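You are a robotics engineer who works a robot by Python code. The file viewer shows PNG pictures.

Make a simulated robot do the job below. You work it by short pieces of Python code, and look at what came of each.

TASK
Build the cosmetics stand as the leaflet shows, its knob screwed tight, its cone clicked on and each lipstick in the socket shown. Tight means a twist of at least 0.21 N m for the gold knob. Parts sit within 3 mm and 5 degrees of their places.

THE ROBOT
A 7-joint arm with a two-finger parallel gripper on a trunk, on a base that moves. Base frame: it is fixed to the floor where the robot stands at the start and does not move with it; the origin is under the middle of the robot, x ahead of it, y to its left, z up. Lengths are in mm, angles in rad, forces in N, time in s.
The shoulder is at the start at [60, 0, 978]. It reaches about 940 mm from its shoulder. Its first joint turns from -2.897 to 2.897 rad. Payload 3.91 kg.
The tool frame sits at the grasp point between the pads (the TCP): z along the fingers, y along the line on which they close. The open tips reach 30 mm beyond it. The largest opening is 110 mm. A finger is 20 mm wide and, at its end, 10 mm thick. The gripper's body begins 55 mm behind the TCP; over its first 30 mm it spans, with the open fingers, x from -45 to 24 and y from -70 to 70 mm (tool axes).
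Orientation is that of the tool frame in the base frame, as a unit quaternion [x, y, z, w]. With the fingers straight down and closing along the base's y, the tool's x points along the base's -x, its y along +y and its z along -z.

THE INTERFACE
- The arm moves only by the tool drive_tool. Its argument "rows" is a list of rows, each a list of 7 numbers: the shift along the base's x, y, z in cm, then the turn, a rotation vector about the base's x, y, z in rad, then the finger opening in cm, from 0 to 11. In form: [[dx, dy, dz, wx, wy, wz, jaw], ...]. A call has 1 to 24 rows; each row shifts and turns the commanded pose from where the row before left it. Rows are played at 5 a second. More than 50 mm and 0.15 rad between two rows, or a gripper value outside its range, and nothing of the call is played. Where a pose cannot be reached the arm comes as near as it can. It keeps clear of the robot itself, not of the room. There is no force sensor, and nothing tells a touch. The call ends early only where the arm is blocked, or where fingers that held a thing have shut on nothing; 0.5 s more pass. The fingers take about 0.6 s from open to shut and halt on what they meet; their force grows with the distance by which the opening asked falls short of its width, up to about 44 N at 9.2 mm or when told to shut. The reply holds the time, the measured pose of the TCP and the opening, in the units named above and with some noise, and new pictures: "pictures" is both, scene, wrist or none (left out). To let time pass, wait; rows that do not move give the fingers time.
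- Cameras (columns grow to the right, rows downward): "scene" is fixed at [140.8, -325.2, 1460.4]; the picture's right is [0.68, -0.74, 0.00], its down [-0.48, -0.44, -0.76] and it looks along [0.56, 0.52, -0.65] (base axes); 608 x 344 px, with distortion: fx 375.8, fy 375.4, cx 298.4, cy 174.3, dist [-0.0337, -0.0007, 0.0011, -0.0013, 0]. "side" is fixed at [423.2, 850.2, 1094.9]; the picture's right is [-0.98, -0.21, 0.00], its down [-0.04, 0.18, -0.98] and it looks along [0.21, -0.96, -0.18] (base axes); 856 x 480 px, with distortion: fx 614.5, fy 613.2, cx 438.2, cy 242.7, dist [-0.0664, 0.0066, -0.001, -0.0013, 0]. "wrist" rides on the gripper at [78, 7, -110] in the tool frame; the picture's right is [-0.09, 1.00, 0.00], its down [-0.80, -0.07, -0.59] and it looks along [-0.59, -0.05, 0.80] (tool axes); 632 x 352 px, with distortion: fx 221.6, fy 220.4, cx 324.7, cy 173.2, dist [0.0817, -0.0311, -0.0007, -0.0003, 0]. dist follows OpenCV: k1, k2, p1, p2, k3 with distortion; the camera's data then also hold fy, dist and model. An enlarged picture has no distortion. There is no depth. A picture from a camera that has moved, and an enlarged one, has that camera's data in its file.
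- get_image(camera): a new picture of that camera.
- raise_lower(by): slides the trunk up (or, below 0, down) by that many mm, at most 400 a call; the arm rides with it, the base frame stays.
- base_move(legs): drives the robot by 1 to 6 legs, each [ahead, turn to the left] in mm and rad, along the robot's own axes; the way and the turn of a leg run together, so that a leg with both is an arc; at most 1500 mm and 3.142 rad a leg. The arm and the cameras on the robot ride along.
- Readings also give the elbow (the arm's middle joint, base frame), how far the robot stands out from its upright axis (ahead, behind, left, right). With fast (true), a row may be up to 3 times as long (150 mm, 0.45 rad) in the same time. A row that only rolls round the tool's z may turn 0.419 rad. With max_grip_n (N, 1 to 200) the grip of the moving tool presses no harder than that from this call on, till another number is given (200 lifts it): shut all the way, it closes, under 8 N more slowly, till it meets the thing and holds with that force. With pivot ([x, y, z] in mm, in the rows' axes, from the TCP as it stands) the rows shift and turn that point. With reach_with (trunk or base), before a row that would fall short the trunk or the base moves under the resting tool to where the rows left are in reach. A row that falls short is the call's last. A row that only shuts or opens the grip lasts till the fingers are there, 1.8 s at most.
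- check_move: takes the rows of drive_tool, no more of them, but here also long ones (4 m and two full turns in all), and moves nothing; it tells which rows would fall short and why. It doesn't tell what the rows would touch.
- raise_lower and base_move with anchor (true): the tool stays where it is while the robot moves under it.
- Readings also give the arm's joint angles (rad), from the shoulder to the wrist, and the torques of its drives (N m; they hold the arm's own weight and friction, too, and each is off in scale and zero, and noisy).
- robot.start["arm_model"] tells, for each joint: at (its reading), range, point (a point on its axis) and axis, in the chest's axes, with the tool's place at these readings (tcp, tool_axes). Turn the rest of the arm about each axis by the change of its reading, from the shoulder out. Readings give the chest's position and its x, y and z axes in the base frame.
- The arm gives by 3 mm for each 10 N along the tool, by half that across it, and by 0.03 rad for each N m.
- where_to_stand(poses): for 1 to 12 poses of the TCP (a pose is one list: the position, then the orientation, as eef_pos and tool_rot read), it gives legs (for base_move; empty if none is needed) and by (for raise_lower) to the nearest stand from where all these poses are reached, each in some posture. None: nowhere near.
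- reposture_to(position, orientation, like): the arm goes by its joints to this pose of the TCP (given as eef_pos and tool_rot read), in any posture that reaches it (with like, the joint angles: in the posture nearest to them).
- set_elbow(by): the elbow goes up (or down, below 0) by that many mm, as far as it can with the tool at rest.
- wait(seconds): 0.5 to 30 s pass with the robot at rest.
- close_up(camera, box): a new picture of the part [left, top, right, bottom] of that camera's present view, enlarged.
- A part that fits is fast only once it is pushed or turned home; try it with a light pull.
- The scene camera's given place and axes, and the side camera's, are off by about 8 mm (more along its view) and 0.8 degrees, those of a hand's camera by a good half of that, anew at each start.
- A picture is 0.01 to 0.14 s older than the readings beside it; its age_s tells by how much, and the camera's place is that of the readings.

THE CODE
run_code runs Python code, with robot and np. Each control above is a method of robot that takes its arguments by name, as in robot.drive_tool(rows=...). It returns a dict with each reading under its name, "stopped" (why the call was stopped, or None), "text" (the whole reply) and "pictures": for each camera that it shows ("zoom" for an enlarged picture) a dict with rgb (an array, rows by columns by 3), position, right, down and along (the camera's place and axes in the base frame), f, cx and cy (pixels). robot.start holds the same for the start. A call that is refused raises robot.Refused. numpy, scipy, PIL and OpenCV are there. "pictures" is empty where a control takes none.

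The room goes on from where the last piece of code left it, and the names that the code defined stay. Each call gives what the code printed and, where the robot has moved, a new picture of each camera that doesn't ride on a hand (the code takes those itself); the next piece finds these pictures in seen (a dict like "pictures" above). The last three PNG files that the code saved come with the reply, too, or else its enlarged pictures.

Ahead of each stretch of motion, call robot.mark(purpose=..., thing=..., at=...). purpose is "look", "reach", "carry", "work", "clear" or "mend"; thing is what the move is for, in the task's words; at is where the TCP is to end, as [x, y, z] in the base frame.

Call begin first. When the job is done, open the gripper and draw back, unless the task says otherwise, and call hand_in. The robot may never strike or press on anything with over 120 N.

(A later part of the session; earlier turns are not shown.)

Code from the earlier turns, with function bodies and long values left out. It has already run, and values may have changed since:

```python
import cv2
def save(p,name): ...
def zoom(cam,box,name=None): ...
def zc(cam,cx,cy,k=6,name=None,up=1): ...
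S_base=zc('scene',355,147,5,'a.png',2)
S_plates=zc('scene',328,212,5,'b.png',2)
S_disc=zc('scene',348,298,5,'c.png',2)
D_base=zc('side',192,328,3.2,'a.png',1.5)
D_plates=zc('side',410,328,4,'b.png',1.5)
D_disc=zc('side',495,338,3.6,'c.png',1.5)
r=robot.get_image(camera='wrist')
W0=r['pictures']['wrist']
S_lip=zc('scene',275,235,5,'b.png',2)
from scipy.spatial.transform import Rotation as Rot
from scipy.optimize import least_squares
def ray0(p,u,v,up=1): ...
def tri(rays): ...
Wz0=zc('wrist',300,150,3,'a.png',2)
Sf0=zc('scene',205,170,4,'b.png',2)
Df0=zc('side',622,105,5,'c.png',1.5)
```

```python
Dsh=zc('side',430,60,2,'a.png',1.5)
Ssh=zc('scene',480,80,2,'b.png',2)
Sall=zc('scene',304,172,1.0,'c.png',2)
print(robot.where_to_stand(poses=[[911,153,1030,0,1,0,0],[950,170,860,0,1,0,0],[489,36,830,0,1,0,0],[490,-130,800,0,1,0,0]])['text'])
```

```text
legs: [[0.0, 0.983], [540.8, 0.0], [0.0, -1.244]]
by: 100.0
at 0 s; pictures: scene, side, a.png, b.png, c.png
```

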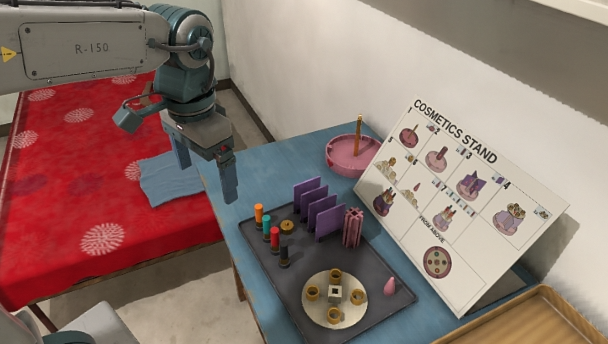

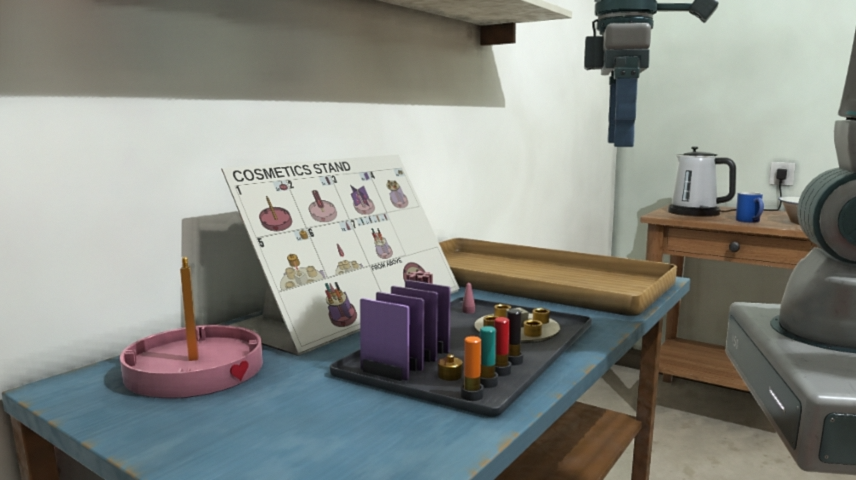

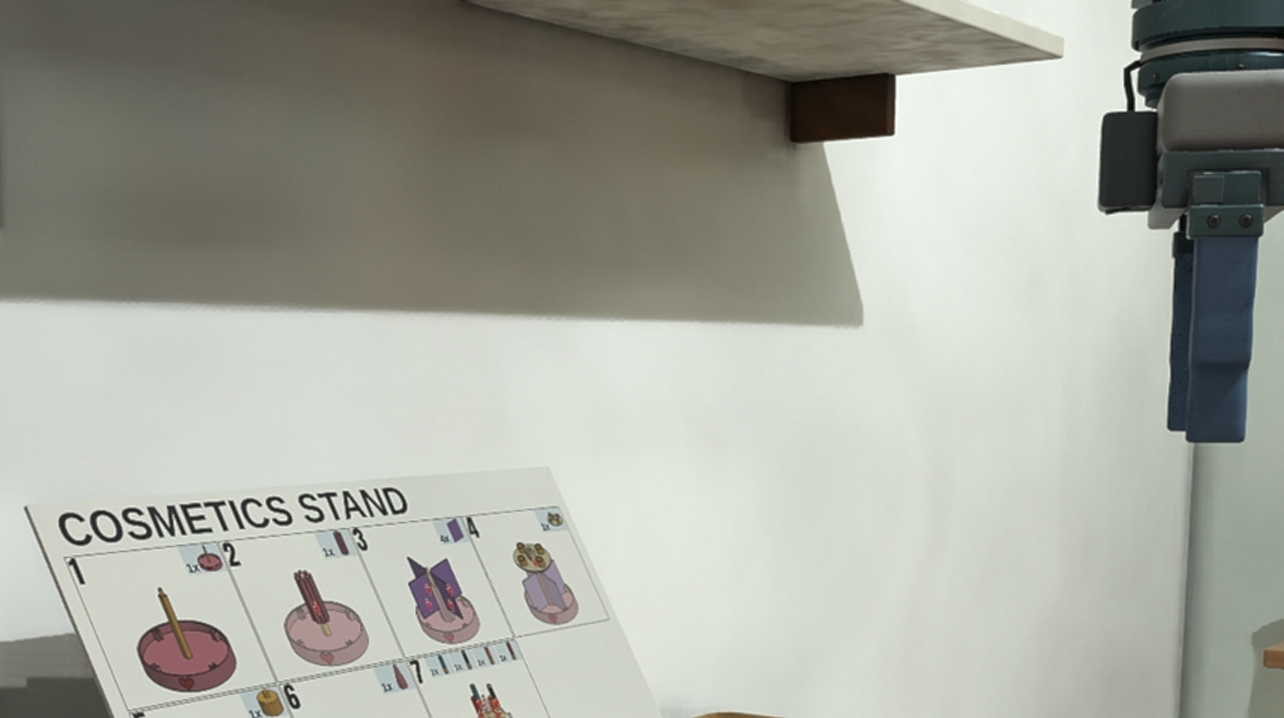

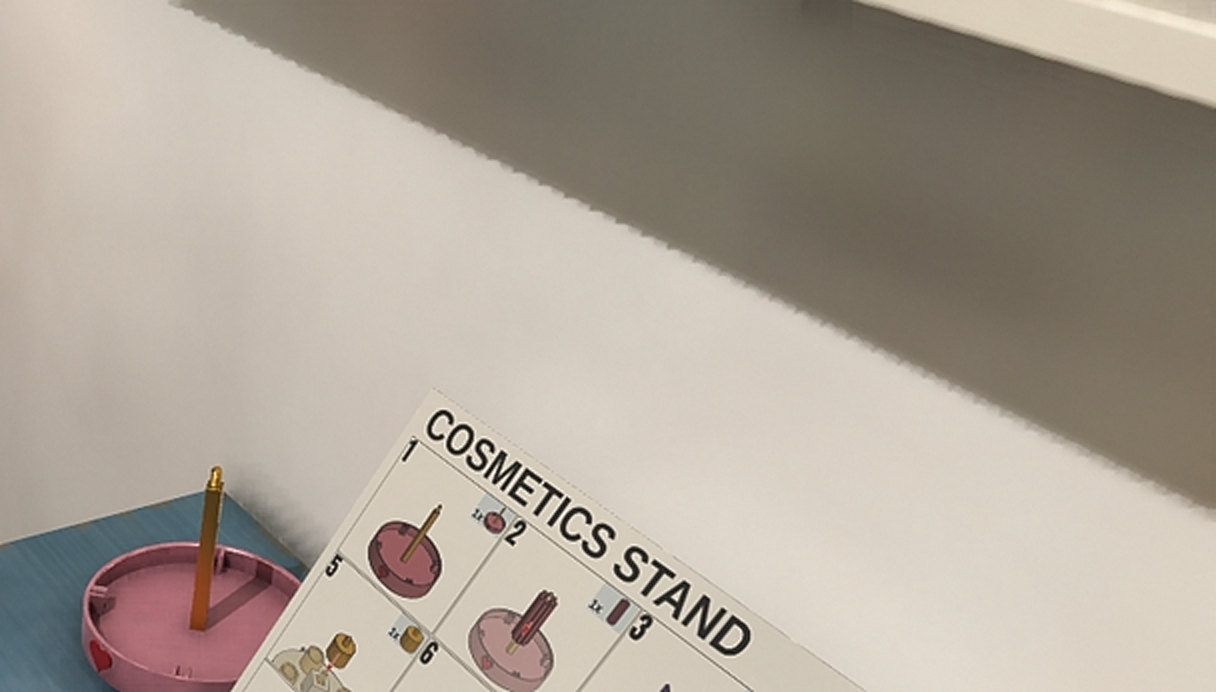

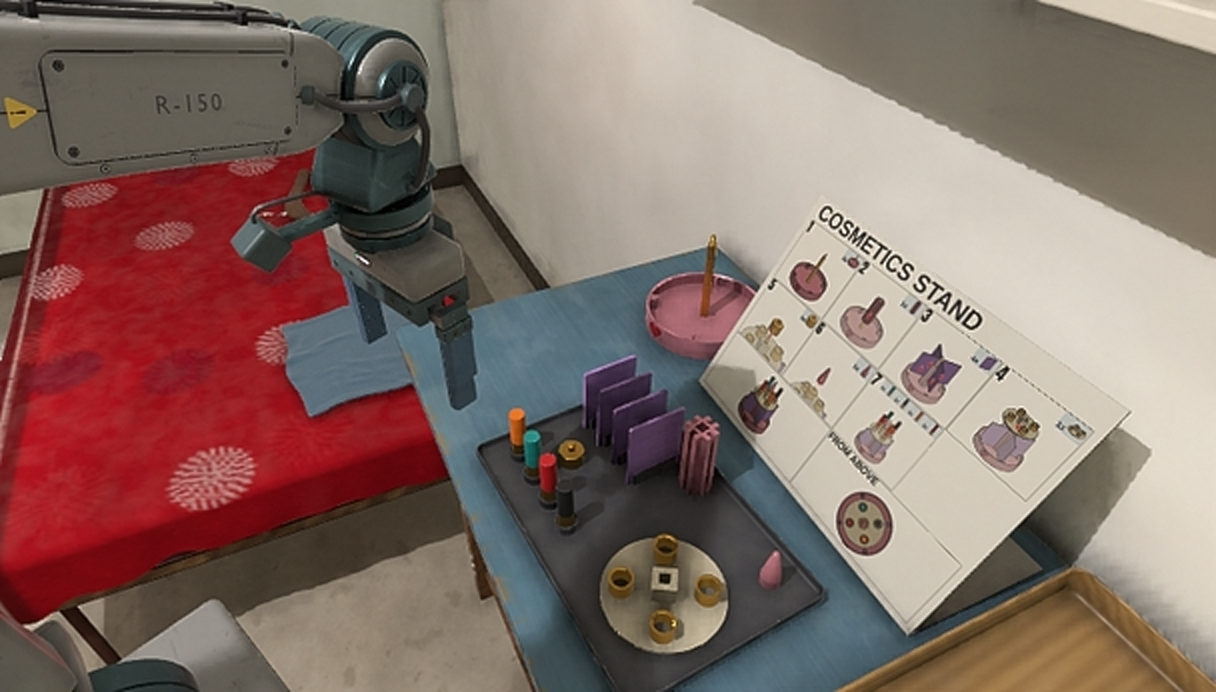

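```python
# ---------- calibration infrastructure ----------
st={'pos':np.array(robot.start['eef_pos']),'rot':Rot.from_quat(robot.start['tool_rot']),'w':robot.start['gripper_width'],'id':0}
def tag(p,cam):
    p['cam']=cam;p['tpos']=st['pos'].copy();p['trot']=st['rot'];p['w']=st['w'];p['pid']=st['id'];return p
for p in [S_base,S_plates,S_disc,S_lip,Sf0,Ssh,Sall]: tag(p,'scene');p['up']=2
for p in [D_base,D_plates,D_disc,Df0,Dsh]: tag(p,'side');p['up']=1.5
tag(Wz0,'wrist');Wz0['up']=2
_zc=zc
def zc(cam,cx,cy,k=6,name=None,up=None):
    up=up or (1.5 if cam=='side' else 2)
    p=tag(_zc(cam,cx,cy,k,name,up),cam);p['up']=up;return p
CAL={c:np.zeros(6) for c in ['scene','side','wrist']}
def campose(p,cal=None):
    c=(cal or CAL)[p['cam']]
    R=np.stack([p['right'],p['down'],p['along']],1)
    U,_,Vt=np.linalg.svd(R);R=U@Vt
    return np.array(p['position'])+R@c[:3], R@Rot.from_rotvec(c[3:]).as_matrix()
def proj(p,X,cal=None,disp=True):
    o,R=campose(p,cal);Y=(np.asarray(X,float)-o)@R
    uv=np.stack([p['cx']+p['f']*Y[...,0]/Y[...,2],p['cy']+p.get('fy',p['f'])*Y[...,1]/Y[...,2]],-1)
    return (uv+.5)*p['up']-.5 if disp else uv
def ray(p,u,v):
    o,R=campose(p);up=p['up'];u=(u+.5)/up-.5; v=(v+.5)/up-.5
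    d=R@np.array([(u-p['cx'])/p['f'],(v-p['cy'])/p.get('fy',p['f']),1]);return o,d/np.linalg.norm(d)
def onz(p,u,v,z):
    o,d=ray(p,u,v);return o+d*(z-o[2])/d[2]
OBS=[]
def add(p,**kw):
    for n,uv in kw.items(): OBS.append((p,n,np.array(uv[:2],float),uv[2] if len(uv)>2 else 1.5))
add(S_base,post=(657,19),heart=(352,548,3))
add(D_base,post=(622,22),heart=(884,599,3),lf_bl=(1167,434))
add(S_lip,orange=(445,58),teal=(522,172),red=(604,294),black=(694,424),knob=(727,217))
add(D_disc,orange=(518,360),teal=(600,305),red=(674,257),black=(741,211),knob=(400,446),cone=(498,61,3),sockN=(840,275),sockE=(885,210),sockF=(678,187))
add(S_disc,cone=(1045,140,3),sockN=(252,268),sockE=(466,497),sockF=(699,311),sockW=(482,100))
add(Wz0,orange=(1050,403),teal=(930,377),red=(805,351),black=(677,325),knob=(881,430),sockN=(388,219),sockE=(192,208),sockW=(405,380))
add(S_plates,col=(872,358),lf_bl=(886,118));add(D_plates,col=(699,37,3))
add(Ssh,lf_tl=(413,435));add(Dsh,lf_tl=(64,557),lf_TR=(549,466,3));add(Sall,lf_TR=(1130,413,2))
# tool-fixed points with known places (finger tip corners)
TOBS=[(Sf0,[10,55,30],(429,350),4),(Sf0,[-10,55,30],(506,309),4),(Df0,[-10,63,30],(572,671),4),(Df0,[10,63,30],(719,670),4),(Df0,[-10,-55,30],(526,643),4)]
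PTS={}
def ba(verbose=True):
    names=sorted({o[1] for o in OBS})
    X0=[]
    for n in names:
        if n in PTS: X0.append(PTS[n]);continue
        rs=[]
        for p,m,uv,s in OBS:
            if m==n:
                o,d=ray(p,*uv)
                if n.startswith('T_'): o=p['trot'].inv().apply(o-p['tpos']);d=p['trot'].inv().apply(d)
                rs.append((o,d))
        X0.append(tri(rs)[0])
    cams=list(CAL)
    def unpack(x): return {c:x[6*i:6*i+6]*[1,1,1,1e-3,1e-3,1e-3] for i,c in enumerate(cams)},dict(zip(names,x[6*len(cams):].reshape(-1,3)))
    def res(x,parts=False):
        cal,P=unpack(x);r=[]
        for p,n,uv,s in OBS:
            X=P[n]
            if n.startswith('T_'): X=p['tpos']+p['trot'].apply(X)
            r.append((proj(p,X,cal)-uv)/s)
        for p,X,uv,s in TOBS: r.append((proj(p,p['tpos']+p['trot'].apply(X),cal)-uv)/s)
        if parts: return r
        for c in cams:
            k=.55 if c=='wrist' else 1
            r.append(cal[c]/(np.array([5,5,8,.009,.009,.009])*k))
        for f in CONS: r.append(np.atleast_1d(f(P)))
        return np.concatenate(r)
    x0=np.concatenate([CAL[c]*[1,1,1,1e3,1e3,1e3] for c in cams]+X0)
    s=least_squares(res,x0,loss='soft_l1',f_scale=2)
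    cal,P=unpack(s.x);CAL.update(cal);PTS.update(P)
    sd=np.sqrt(np.diag(np.linalg.pinv(s.jac.T@s.jac)))
    if verbose:
        for i,c in enumerate(cams): print(c,s.x[6*i:6*i+6],'+-',sd[6*i:6*i+6])
        for i,n in enumerate(names): print(n,P[n],'+-',sd[6*len(cams)+3*i:][:3])
        for o,r in zip(OBS+TOBS,res(s.x,True)):
            if np.abs(r).max()>1.5: print('res',o[0]['cam'],o[0]['pid'],o[1],r*o[3])
def samez(ns,s=.15):
    return lambda P:(np.array([P[n][2] for n in ns])-np.mean([P[n][2] for n in ns]))/s
CONS=[samez(['orange','teal','red','black']),samez(['sockN','sockE','sockF','sockW'])]
ba()
```

```text
scene [-6.22 -0.54 -1.35  1.98 -0.49  3.54] +- [3.35 2.37 5.14 3.75 4.56 3.6 ]
side [ -1.1   -0.05   3.13 -14.68   2.86   0.54] +- [2.92 2.08 5.44 3.01 3.51 3.95]
wrist [-0.27 -2.64 -4.07  0.59  0.24 -4.8 ] +- [1.8  1.74 1.88 3.91 3.82 3.36]
black [488.47  47.26 838.77] +- [1.41 1.67 1.92]
col [637.94 -24.98 864.08] +- [2.41 2.22 2.17]
cone [ 584.55 -162.98  817.  ] +- [2.37 3.03 2.58]
heart [822.19 187.53 766.06] +- [3.94 2.54 3.2 ]
knob [564.22 111.7  794.12] +- [1.93 1.75 2.35]
lf_TR [ 761.34 -360.2  1023.35] +- [4.16 4.68 2.85]
lf_bl [790.99  70.9  772.12] +- [3.63 2.41 3.04]
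lf_tl [910.2   19.82 997.56] +- [4.36 2.69 2.49]
orange [527.31 165.8  838.76] +- [1.61 1.61 1.93]
post [908.12 158.89 918.29] +- [4.34 2.45 2.57]
red [501.17  86.96 838.76] +- [1.46 1.59 1.92]
sockE [ 457.64 -116.54  789.58] +- [1.61 2.59 2.4 ]
sockF [ 521.45 -126.09  789.56] +- [1.96 2.71 2.41]
sockN [467.55 -52.5  789.54] +- [1.55 2.21 2.4 ]
sockW [531.24 -62.3  789.55] +- [1.95 2.33 2.41]
teal [514.19 126.41 838.8 ] +- [1.53 1.57 1.93]
at 0 s; pictures: none, as the robot has not moved
```

```python
d=PTS['orange']-PTS['black'];tv=np.array([d[0],d[1],0]);tv/=np.linalg.norm(tv);nv=np.array([tv[1],-tv[0],0]);print(nv,tv,np.degrees(np.arctan2(nv[1],nv[0])))
def nt(X): return np.array([X@nv,X@tv,X[2]])
T=lambda *a:tri([ray(*x) for x in a])
X,e=T((S_plates,855,117),(D_base,1152,467));print('leaf BL',X,e,nt(X))
X,e=T((Ssh,433,389),(Dsh,29,504));print('leaf TL',X,e,nt(X))
X,e=T((S_plates,266,366),(D_plates,630,670));print('plate bottom',X,e,nt(X))
print('post',nt(PTS['post']))
zt=760
for n,a in [('near-left corner',(Sf0,534,289)),('edge',(Sall,535,690)),('far-left',(S_base,667,74)),('edgeW',(Wz0,1100,40)),('far edge',(Sall,1060,555))]:
    X=onz(*a,zt);print(n,X,nt(X))
# shelf: front lower edge as intersection of planes
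def plane(p,a,b):
    o,d1=ray(p,*a);_,d2=ray(p,*b);n=np.cross(d1,d2);return o,n/np.linalg.norm(n)
o,n=plane(Ssh,(856,0),(1215,108))
for uv in [(1062,57),(905,0)]:
    o2,d=ray(Dsh,*uv);X=o2+d*((o-o2)@n)/(d@n);print('shelf',X,nt(X))
o,n=plane(Dsh,(1062,57),(905,0))
for uv in [(856,0),(1215,108)]:
    o2,d=ray(Ssh,*uv);X=o2+d*((o-o2)@n)/(d@n);print('shelf',X,nt(X))
Dall=zc('side',200,100,2,'a.png')
Dr=zc('side',740,240,1.2,'b.png')
Wt=zc('wrist',300,60,2,'c.png')
```

```text
[ 0.95 -0.31  0.  ] [0.31 0.95 0.  ] -18.143472077459133
leaf BL [791.82  81.17 765.36] [0.19 0.19] [727.17 323.71 765.36]
leaf TL [ 926.83   20.69 1023.49] [0.49 0.49] [ 874.3   308.27 1023.49]
plate bottom [614.67 136.59 765.04] [0.04 0.04] [541.58 321.21 765.04]
post [813.49 433.78 918.29]
near-left corner [573.4  502.42 760.  ] [388.44 656.   760.  ]
edge [333.49 -59.86 760.  ] [335.55  46.97 760.  ]
far-left [1105.81  275.06  760.  ] [965.17 605.73 760.  ]
edgeW [436.08 191.37 760.  ] [354.8  317.65 760.  ]
far edge [ 834.81 -384.62  760.  ] [ 913.07 -105.54  760.  ]
shelf [ 428.63 -748.17 1339.5 ] [ 640.3  -577.49 1339.5 ]
shelf [ 536.28 -484.93 1340.1 ] [ 660.62 -293.83 1340.1 ]
shelf [ 652.48 -200.76 1340.75] [ 682.55   12.4  1340.75]
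shelf [ 612.69 -298.07 1340.52] [ 675.04  -92.46 1340.52]
at 0 s; pictures: a.png, b.png, c.png
```

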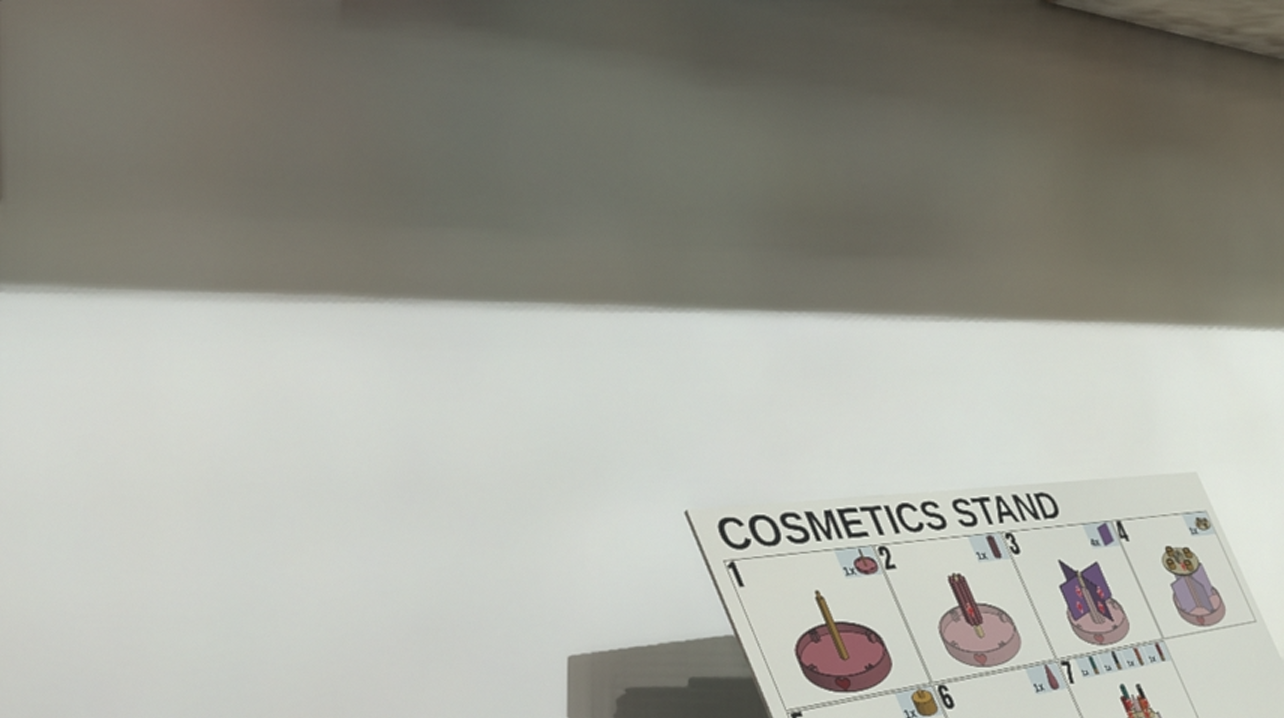

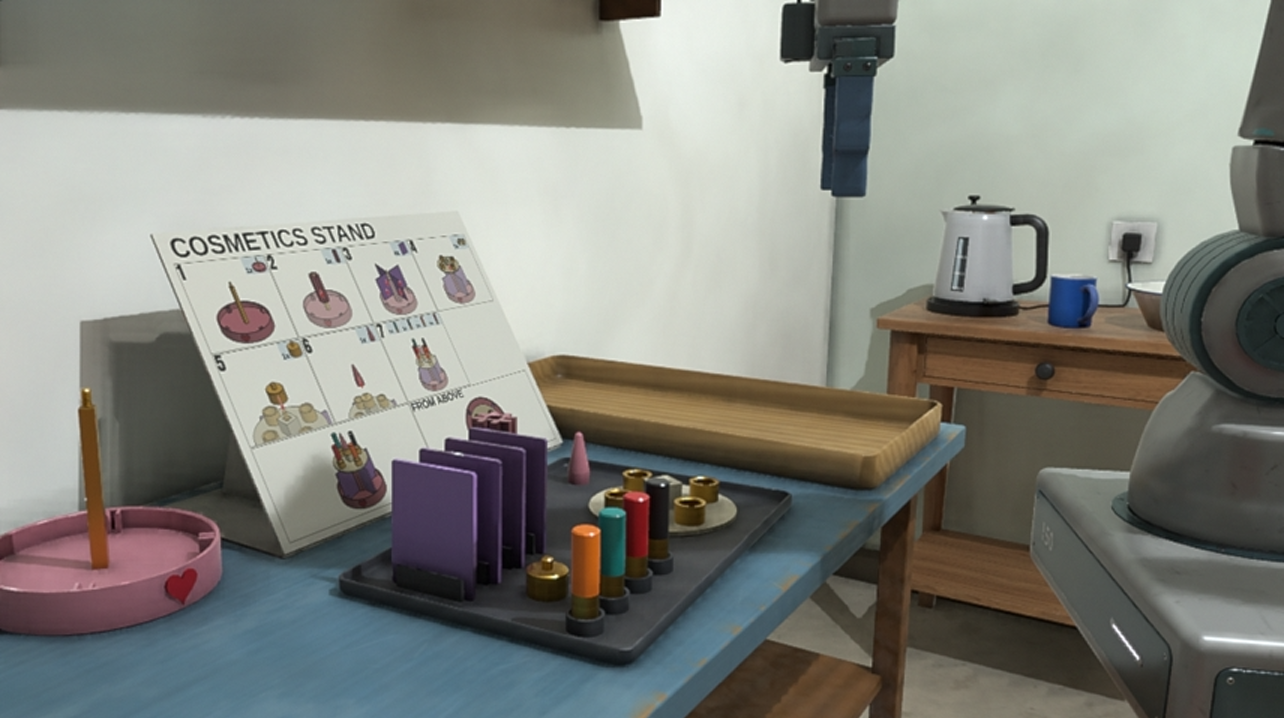

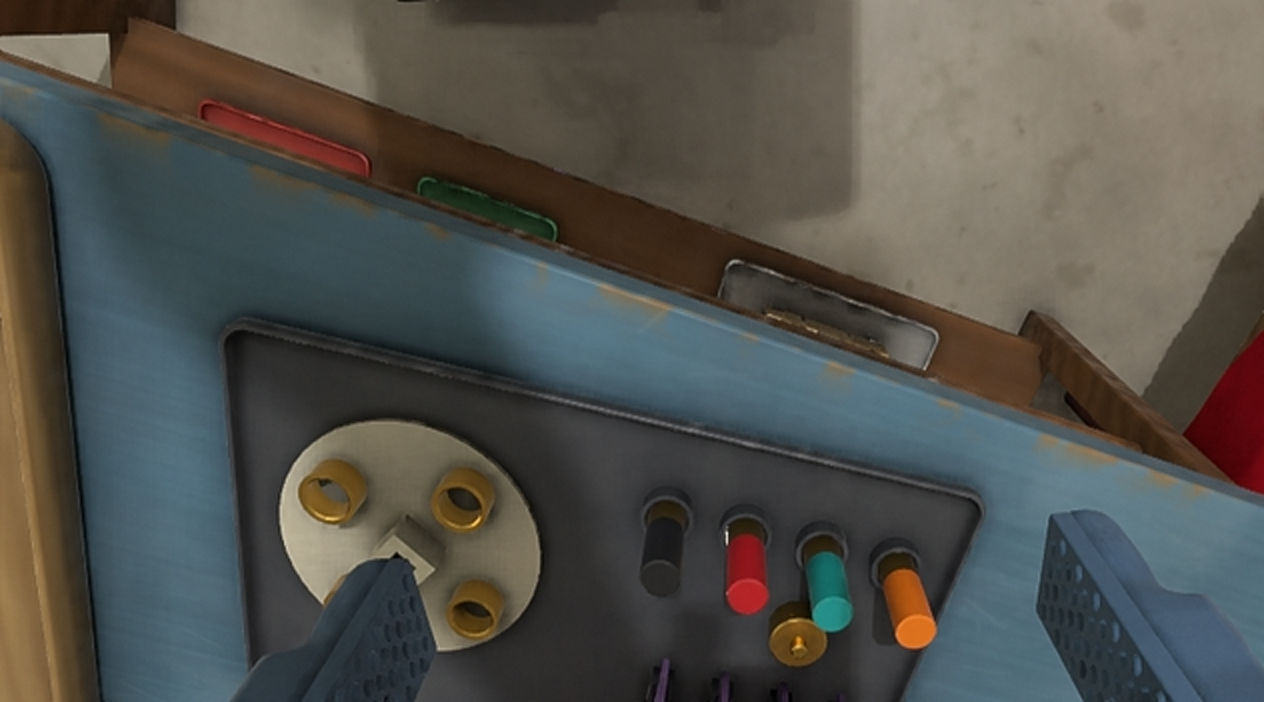

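```python
a=np.radians(-23.1);nv=np.array([np.cos(a),np.sin(a),0]);tv=np.array([-np.sin(a),np.cos(a),0])
X,e=T((Sall,217,600),(Dr,1180,640));print('trunk FL',X,e)
print('trunk FR',onz(Dr,1040,470,X[2]))
X,e=T((Sall,481,598),(Wt,1031,311));print('leg foot',X,e,nt(X))
for z in (0,100,200,300): print('base front',z,onz(Wt,400,2,z),onz(Wt,560,22,z),onz(Wt,720,8,z))
for z in (200,300,400): print('bed',z,nt(onz(Sall,60,608,z)),nt(onz(Sall,440,485,z)))
W1=zc('wrist',300,20,3,'a.png')
W2=zc('wrist',480,90,2,'b.png')
S2=zc('scene',140,270,2,'c.png')
```

```text
trunk FL [169.95 212.43 815.59] [1.54 1.54]
trunk FR [ 165.1  -127.44  815.59]
leg foot [599.9  439.71  35.03] [3.12 3.12] [379.29 639.82  35.03]
base front 0 [ 243.61 -249.74    0.  ] [274.44 -84.51   0.  ] [276.67  86.63   0.  ]
base front 100 [ 246.93 -221.08  100.  ] [275.21 -69.54 100.  ] [277.25  87.42 100.  ]
base front 200 [ 250.26 -192.42  200.  ] [275.98 -54.57 200.  ] [277.84  88.21 200.  ]
base front 300 [ 253.59 -163.76  300.  ] [276.75 -39.6  300.  ] [278.43  88.99 300.  ]
bed 200 [-372.55  848.16  200.  ] [363.23 838.58 200.  ]
bed 300 [-323.11  761.76  300.  ] [354.35 752.94 300.  ]
bed 400 [-273.68  675.36  400.  ] [345.47 667.3  400.  ]
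at 0 s; pictures: a.png, b.png, c.png
```

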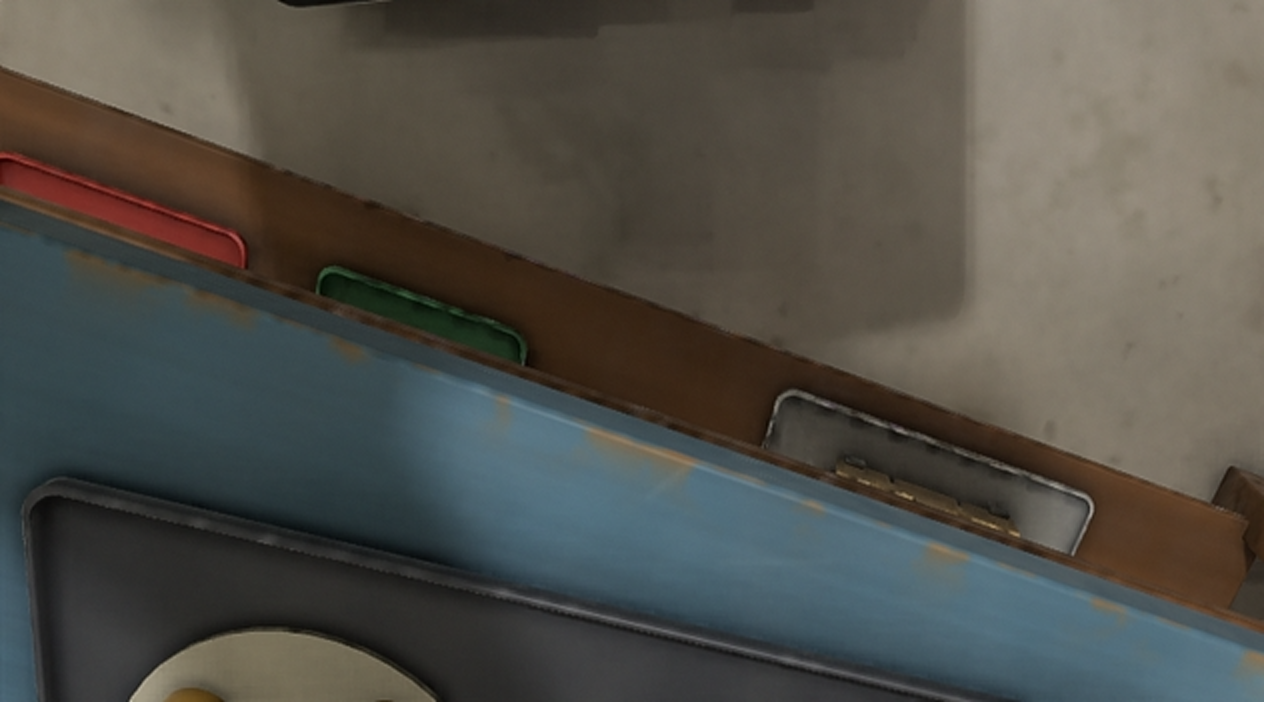

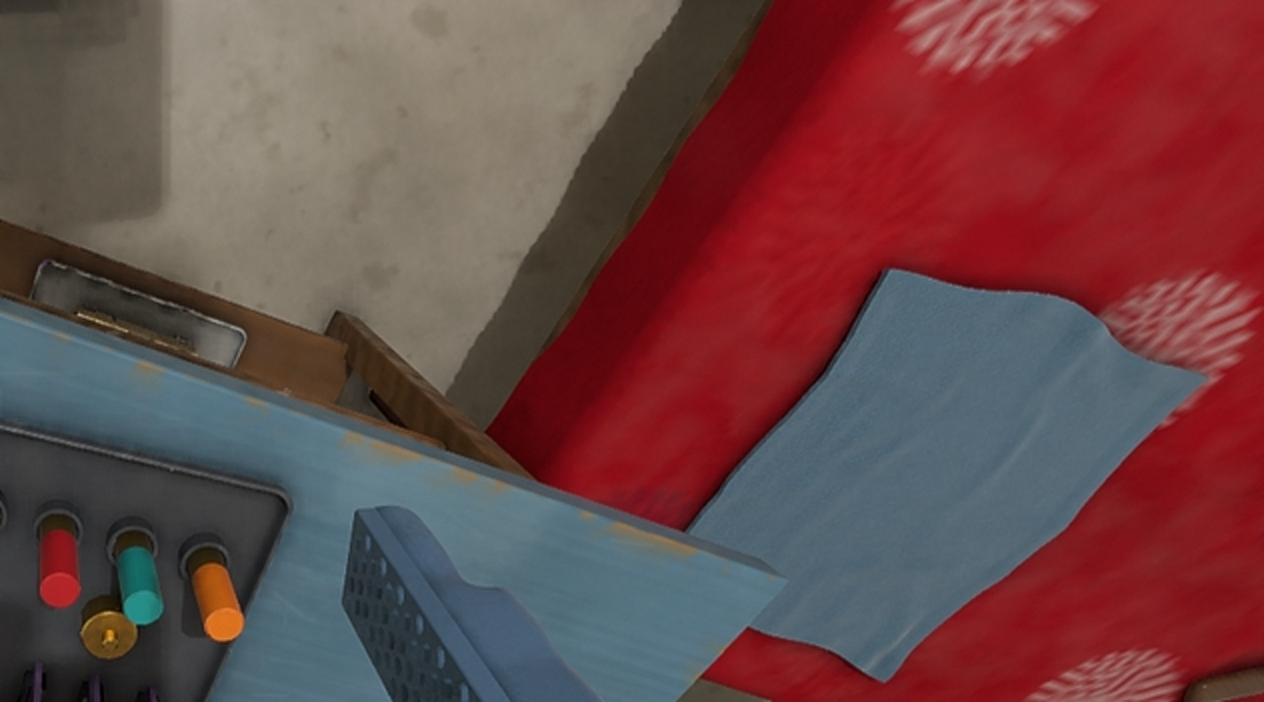

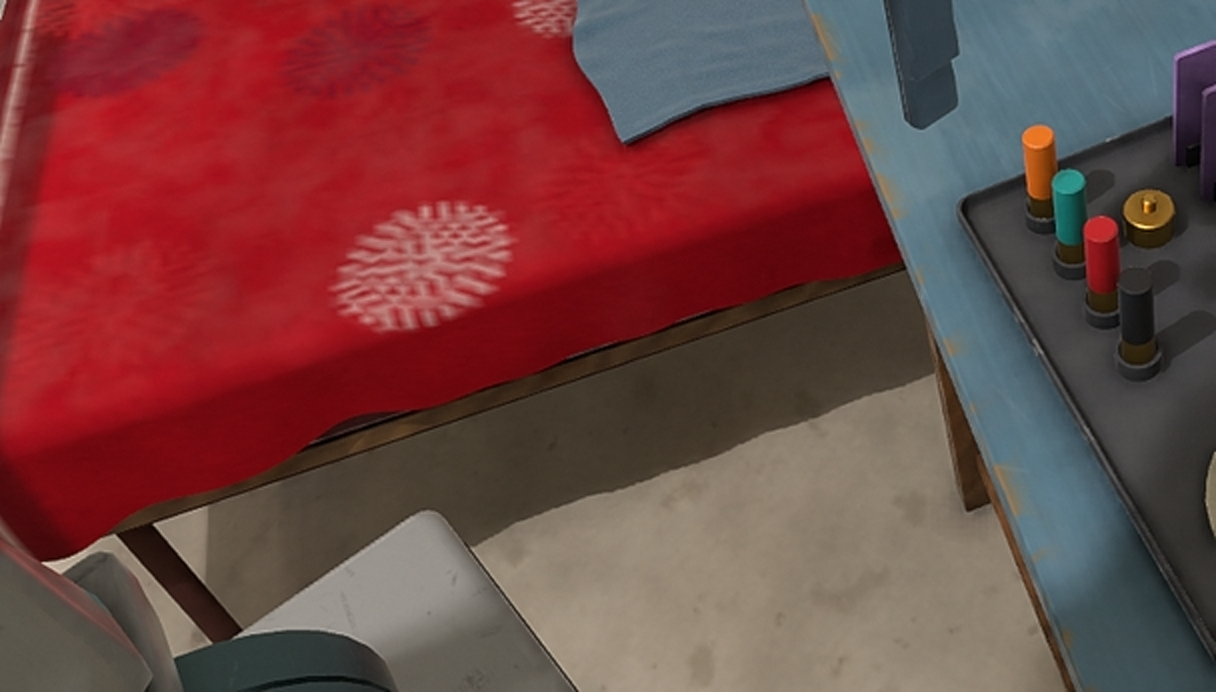

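```python
o,n=plane(S2,(122,533),(903,270))
for uv in [(768,0),(550,340)]:
    o2,d=ray(W2,*uv);X=o2+d*((o-o2)@n)/(d@n);print('bed',X,nt(X))
X,e=T((S2,625,143),(W2,888,269));print('cloth',X,e,nt(X))
X,e=T((Sf0,534,289),(W2,788,579));print('table corner',X,e,nt(X))
for a_ in [(Sall,535,690),(Wz0,1100,40),(W1,0,205)]: print(nt(onz(*a_,760)))
for z in (150,250,350):print('low shelf',nt(onz(W1,0,68,z)),nt(onz(W1,1210,500,z)))
print('low shelf corner',[nt(onz(Dr,880,677,z)) for z in (150,250,350)])
print('post',nt(PTS['post']),'orange',nt(PTS['orange']),'black',nt(PTS['black']),'cone',nt(PTS['cone']))
AM=robot.start['arm_model']
q0=np.array(AM['at']);QR=np.array(AM['range']);AP=np.array(AM['point']);AX=np.array(AM['axis']);AX/=np.linalg.norm(AX,axis=1)[:,None]
def fk(q,cp=np.array([0,0,978.2]),hd=0.):
    R=Rot.from_rotvec([0,0,hd]).as_matrix();t=np.array(cp,float);pts=[];axs=[]
    for i in range(7):
        pts.append(R@AP[i]+t);axs.append(R@AX[i])
        Ri=Rot.from_rotvec(AX[i]*(q[i]-q0[i])).as_matrix()
        t=t+R@(AP[i]-Ri@AP[i]);R=R@Ri
    return R@np.array(AM['tcp'])+t,R@np.array(AM['tool_axes']).T,np.array(pts),np.array(axs)
for e in (0.035,0.2,0.5,0.8,1.0,2.0,2.3,2.565):
    q=q0.copy();q[3]=e;P=fk(q)[2];print(e,np.linalg.norm(P[5]-P[1]))
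```

```text
bed [316.86 666.2  321.71] [ 30.08 737.1  321.71]
bed [570.54 565.88 314.46] [302.78 744.35 314.46]
cloth [474.96 691.84 511.85] [1.45 1.45] [165.44 822.71 511.85]
table corner [569.12 493.99 767.36] [0.26 0.26] [329.68 677.67 767.36]
[330.24  75.79 760.  ]
[326.03 347.12 760.  ]
[331.04   3.13 760.  ]
low shelf [ 399.39 -264.68  150.  ] [392.36 593.99 150.  ]
low shelf [ 382.73 -220.74  250.  ] [376.36 556.68 250.  ]
low shelf [ 366.06 -176.79  350.  ] [360.37 519.38 350.  ]
low shelf corner [array([ 549.98, -880.64,  150.  ]), array([ 497.93, -687.2 ,  250.  ]), array([ 445.87, -493.75,  350.  ])]
post [772.97 502.44 918.29] orange [419.98 359.39 838.76] black [430.76 235.11 838.77] cone [601.62  79.43 817.  ]
0.035 731.1829823660603
0.2 733.8780852810606
0.5 726.0194519115835
0.8 701.8841543024937
1.0 677.0057049567317
2.0 458.70983380158833
2.3 368.2010367266451
2.565 281.4879028404622
at 0 s; pictures: none, as the robot has not moved
```

```python
FULL={}
def full(cam):
    p=robot.get_image(camera=cam)['pictures'][cam];tag(p,cam);p['up']=1;FULL[cam]=p;return p
def look(cam,X,k=6,name=None,up=None,n=1):
    p=FULL[cam] if cam in FULL and FULL[cam]['pid']==st['id'] else full(cam)
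    o,R=campose(p);Y=(np.asarray(X,float)-o)@R;x,y=Y[:2]/Y[2];r2=x*x+y*y;dd=p.get('dist',np.zeros(5));s=1+dd[0]*r2+dd[1]*r2*r2
    u,v=p['cx']+p['f']*x*s,p['cy']+p.get('fy',p['f'])*y*s
    z=zc(cam,u,v,k,None,up)
    if n>1: z['rgb']=np.mean([z['rgb']]+[zc(cam,u,v,k,None,up)['rgb'] for _ in range(n-1)],0).round().astype(np.uint8)
    if name: show(z,name)
    return z
def show(p,name,segs=(),pts=(),col=(0,255,0)):
    im=cv2.resize(p['rgb'],None,fx=p['up'],fy=p['up'],interpolation=cv2.INTER_CUBIC)
    for s in segs:
        uv=proj(p,np.array(s));cv2.polylines(im,[np.round(uv*16).astype(np.int32)],False,col,1,cv2.LINE_AA,4)
    for X in pts:
        uv=proj(p,X);cv2.circle(im,tuple(int(round(a*16)) for a in uv),32,col,-1,cv2.LINE_AA,4)
    if name: save(im,name)
    return im
def crop(p,X,w,h,up):
    u,v=proj(p,X,disp=False);H,W=p['rgb'].shape[:2]
    l=int(np.clip(u-w/2,0,W-w));t=int(np.clip(v-h/2,0,H-h))
    q=dict(p);q['rgb']=p['rgb'][t:t+h,l:l+w].copy();q['cx']=p['cx']-l;q['cy']=p['cy']-t;q['up']=up;return q
P0={}
spots={'posttop':PTS['post']-[0,0,30],'dish':[908,159,785],'dishL':[940,200,785],'dishR':[860,120,785],'col':PTS['col']-[0,0,30],'plates':[630,75,835],'disc':[494,-89,780],'cone':PTS['cone']-[0,0,25],'lips':[515,105,805]}
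for c in ('scene','side'):
    for n_,X in spots.items(): P0[c,n_]=look(c,X,6,n=2)
for n_ in ('disc','lips','plates'): P0['wrist',n_]=look('wrist',spots[n_],6)
cS=crop(P0['scene','col'],PTS['col'],150,110,8);show(cS,'a.png')
cD=crop(P0['side','col'],PTS['col'],220,130,6);show(cD,'b.png')
pS=crop(P0['scene','posttop'],PTS['post']-[0,0,10],70,80,10);pD=crop(P0['side','posttop'],PTS['post']-[0,0,10],120,133,6)
save(np.hstack([show(pS,None)[:798],show(pD,None)]),'c.png')
```

```text
at 0 s; pictures: a.png, b.png, c.png
```

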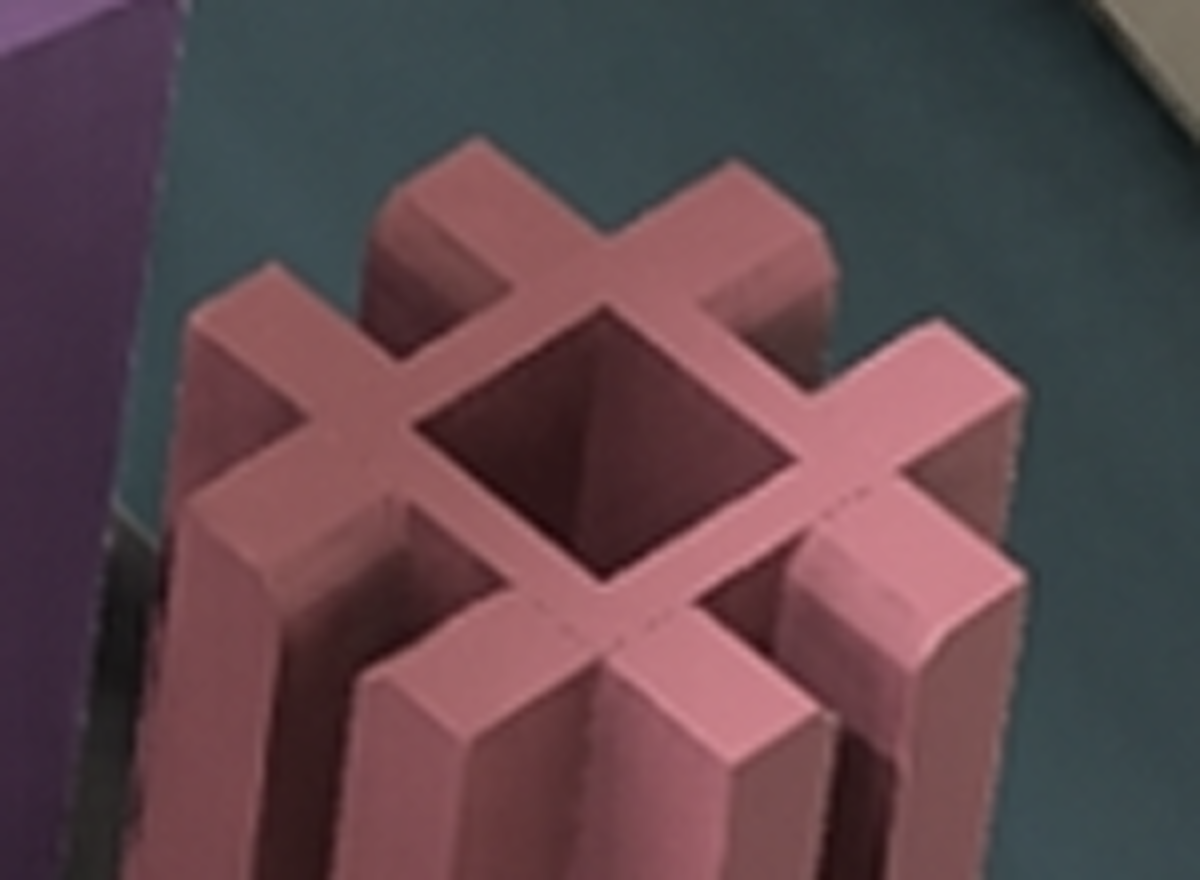

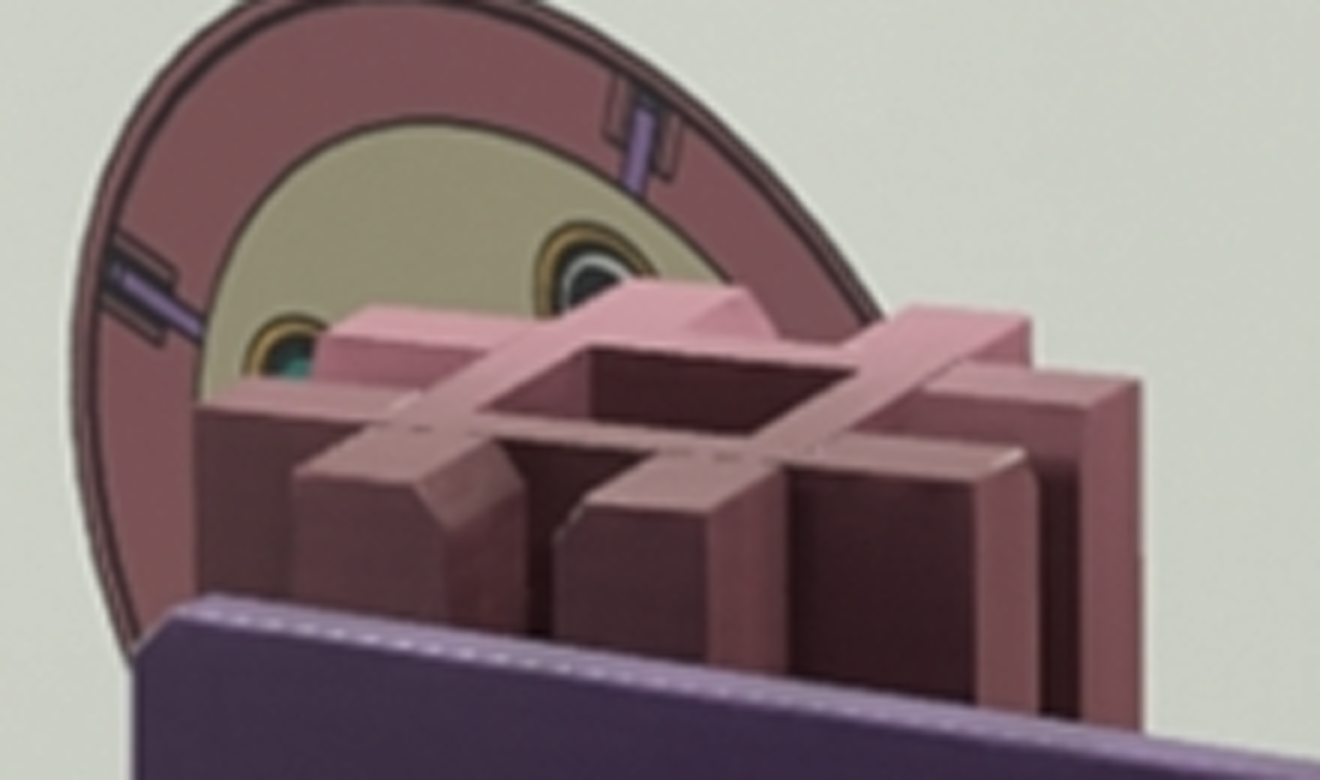

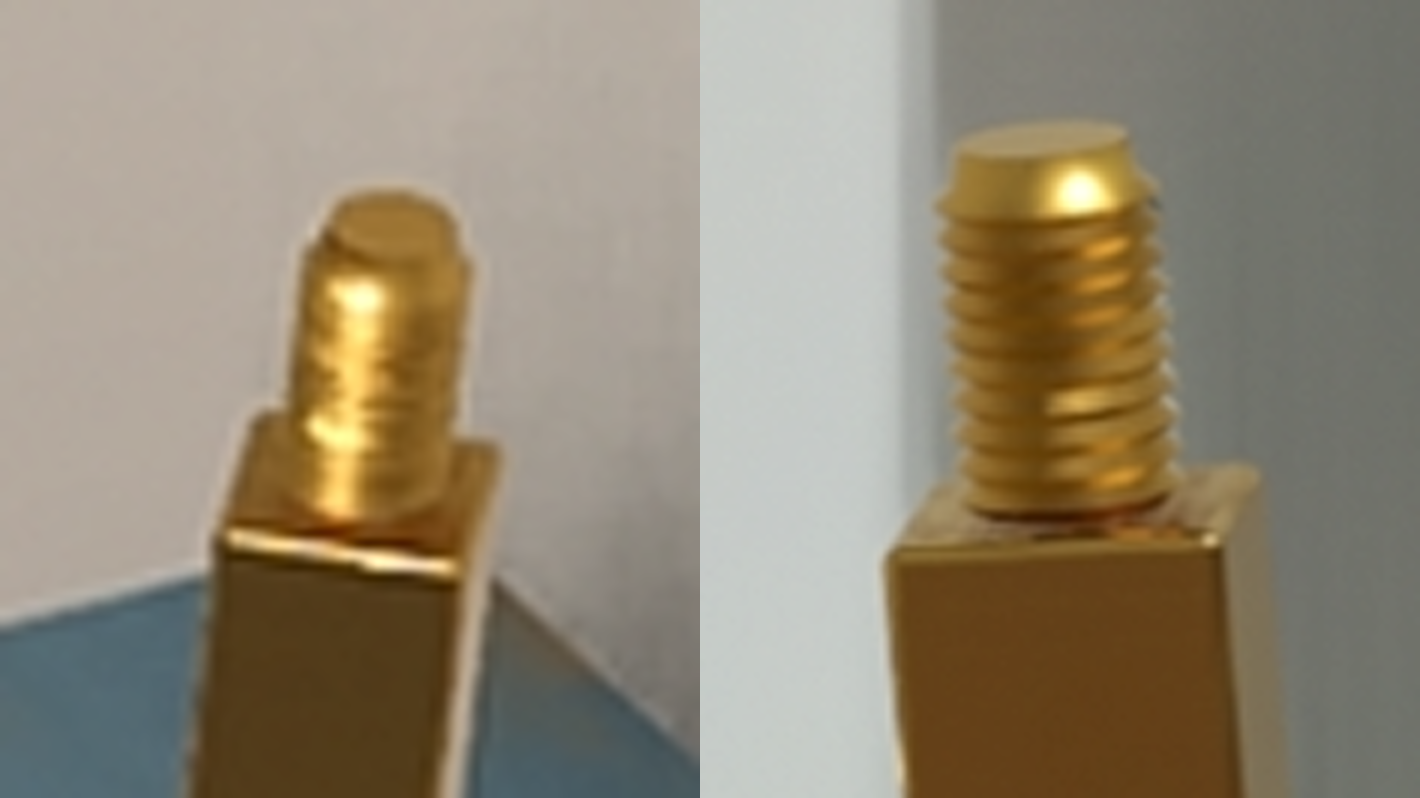

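```python
OBS[:]=[o for o in OBS if o[1] not in('post','col')]
add(pS,post=(392,226,3));add(pD,post=(1042-700,139,3))
# column hole corners: scene left(413,427) top(605,303) right(799,459) bottom(605,585)
add(cS,h1=(413,427,4),h2=(605,303,4),h3=(799,459,4),h4=(605,585,4))
add(cD,h1=(748,440,5),h2=(470,412,5),h3=(587,344,4),h4=(860,370,5))
ba()
H=np.array([PTS['h%d'%i] for i in (1,2,3,4)]);zc_=H[:,2].mean()
def polyinfo(P):
    P=np.array(P);print('centre',P.mean(0))
    for i in range(len(P)):
        d=P[(i+1)%len(P)]-P[i];print(' len %.2f ang %.1f'%(np.linalg.norm(d[:2]),np.degrees(np.arctan2(d[1],d[0]))))
polyinfo([onz(cS,*uv,zc_) for uv in [(413,427),(605,303),(799,459),(605,585)]])
polyinfo([onz(cS,*uv,zc_) for uv in [(189,320),(480,135),(738,157),(1029,389),(1027,576),(733,770),(466,742),(181,503)]])
print(T((pS,218,535),(pD,1222-700,541)),T((pS,257,412),(pD,887-700,553)))
zp=T((pS,218,535),(pD,1222-700,541))[0][2]
polyinfo([onz(pS,*uv,zp) for uv in [(216,537),(257,412),(502,443),(463,573)]])
polyinfo([onz(pD,u-700,v,zp) for u,v in [(886,555),(1222,542),(1258,465)]])
show(P0['scene','dish'],'a.png');show(P0['side','dish'],'b.png');show(P0['scene','col'],'c.png')
```

```text
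scene [-5.58  0.68 -0.5   3.65 -1.9   4.16] +- [3.22 2.03 4.94 3.36 4.33 3.56]
side [ -1.53   0.58   3.38 -13.89   3.52   0.  ] +- [2.89 2.   5.3  2.92 3.47 3.92]
wrist [-0.01 -2.59 -4.53  0.77  0.83 -4.74] +- [1.75 1.74 1.81 3.91 3.75 3.34]
black [488.27  47.77 839.03] +- [1.4 1.5 1.9]
cone [ 584.02 -162.21  817.42] +- [2.32 2.85 2.54]
h1 [632.35 -17.25 864.62] +- [2.28 1.97 2.05]
h2 [644.7  -19.07 864.66] +- [2.37 2.   2.08]
h3 [642.68 -31.46 864.62] +- [2.36 2.06 2.09]
h4 [630.34 -29.56 864.6 ] +- [2.27 2.03 2.06]
heart [821.43 188.3  766.57] +- [3.87 2.32 3.14]
knob [563.93 112.32 794.48] +- [1.91 1.55 2.31]
lf_TR [ 760.46 -359.25 1023.3 ] +- [4.08 4.52 2.84]
lf_bl [790.3   71.69 772.59] +- [3.57 2.18 2.99]
lf_tl [909.59  20.39 997.53] +- [4.31 2.54 2.48]
orange [527.13 166.38 839.01] +- [1.59 1.43 1.9 ]
post [907.76 159.05 918.29] +- [4.27 2.24 2.53]
red [500.98  87.48 839.01] +- [1.45 1.41 1.9 ]
sockE [ 457.36 -115.89  790.04] +- [1.58 2.41 2.35]
sockF [ 521.06 -125.37  790.03] +- [1.92 2.52 2.36]
sockN [467.28 -51.91 790.  ] +- [1.53 2.03 2.35]
sockW [530.85 -61.66 790.01] +- [1.91 2.15 2.36]
teal [514.   126.96 839.05] +- [1.51 1.39 1.9 ]
centre [637.54 -24.33 864.62]
 len 12.46 ang -8.4
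 len 12.59 ang -99.6
 len 12.51 ang 171.3
 len 12.53 ang 80.2
centre [637.37 -24.42 864.62]
 len 18.91 ang -8.4
 len 11.93 ang -54.6
 len 18.91 ang -99.8
 len 11.84 ang -145.4
 len 18.92 ang 171.3
 len 11.92 ang 124.1
 len 18.67 ang 80.1
 len 11.66 ang 35.3
(array([899.97, 161.6 , 904.08]), array([0.12, 0.12])) (array([910.21, 166.68, 904.15]), array([0.08, 0.08]))
centre [907.7  159.09 904.08]
 len 11.35 ang 26.1
 len 11.42 ang -61.6
 len 11.73 ang -153.6
 len 11.48 ang 116.5
centre [905.15 159.86 904.08]
 len 11.75 ang -158.2
 len 12.54 ang -62.0
 len 16.24 ang 72.0
at 0 s; pictures: a.png, b.png, c.png
```

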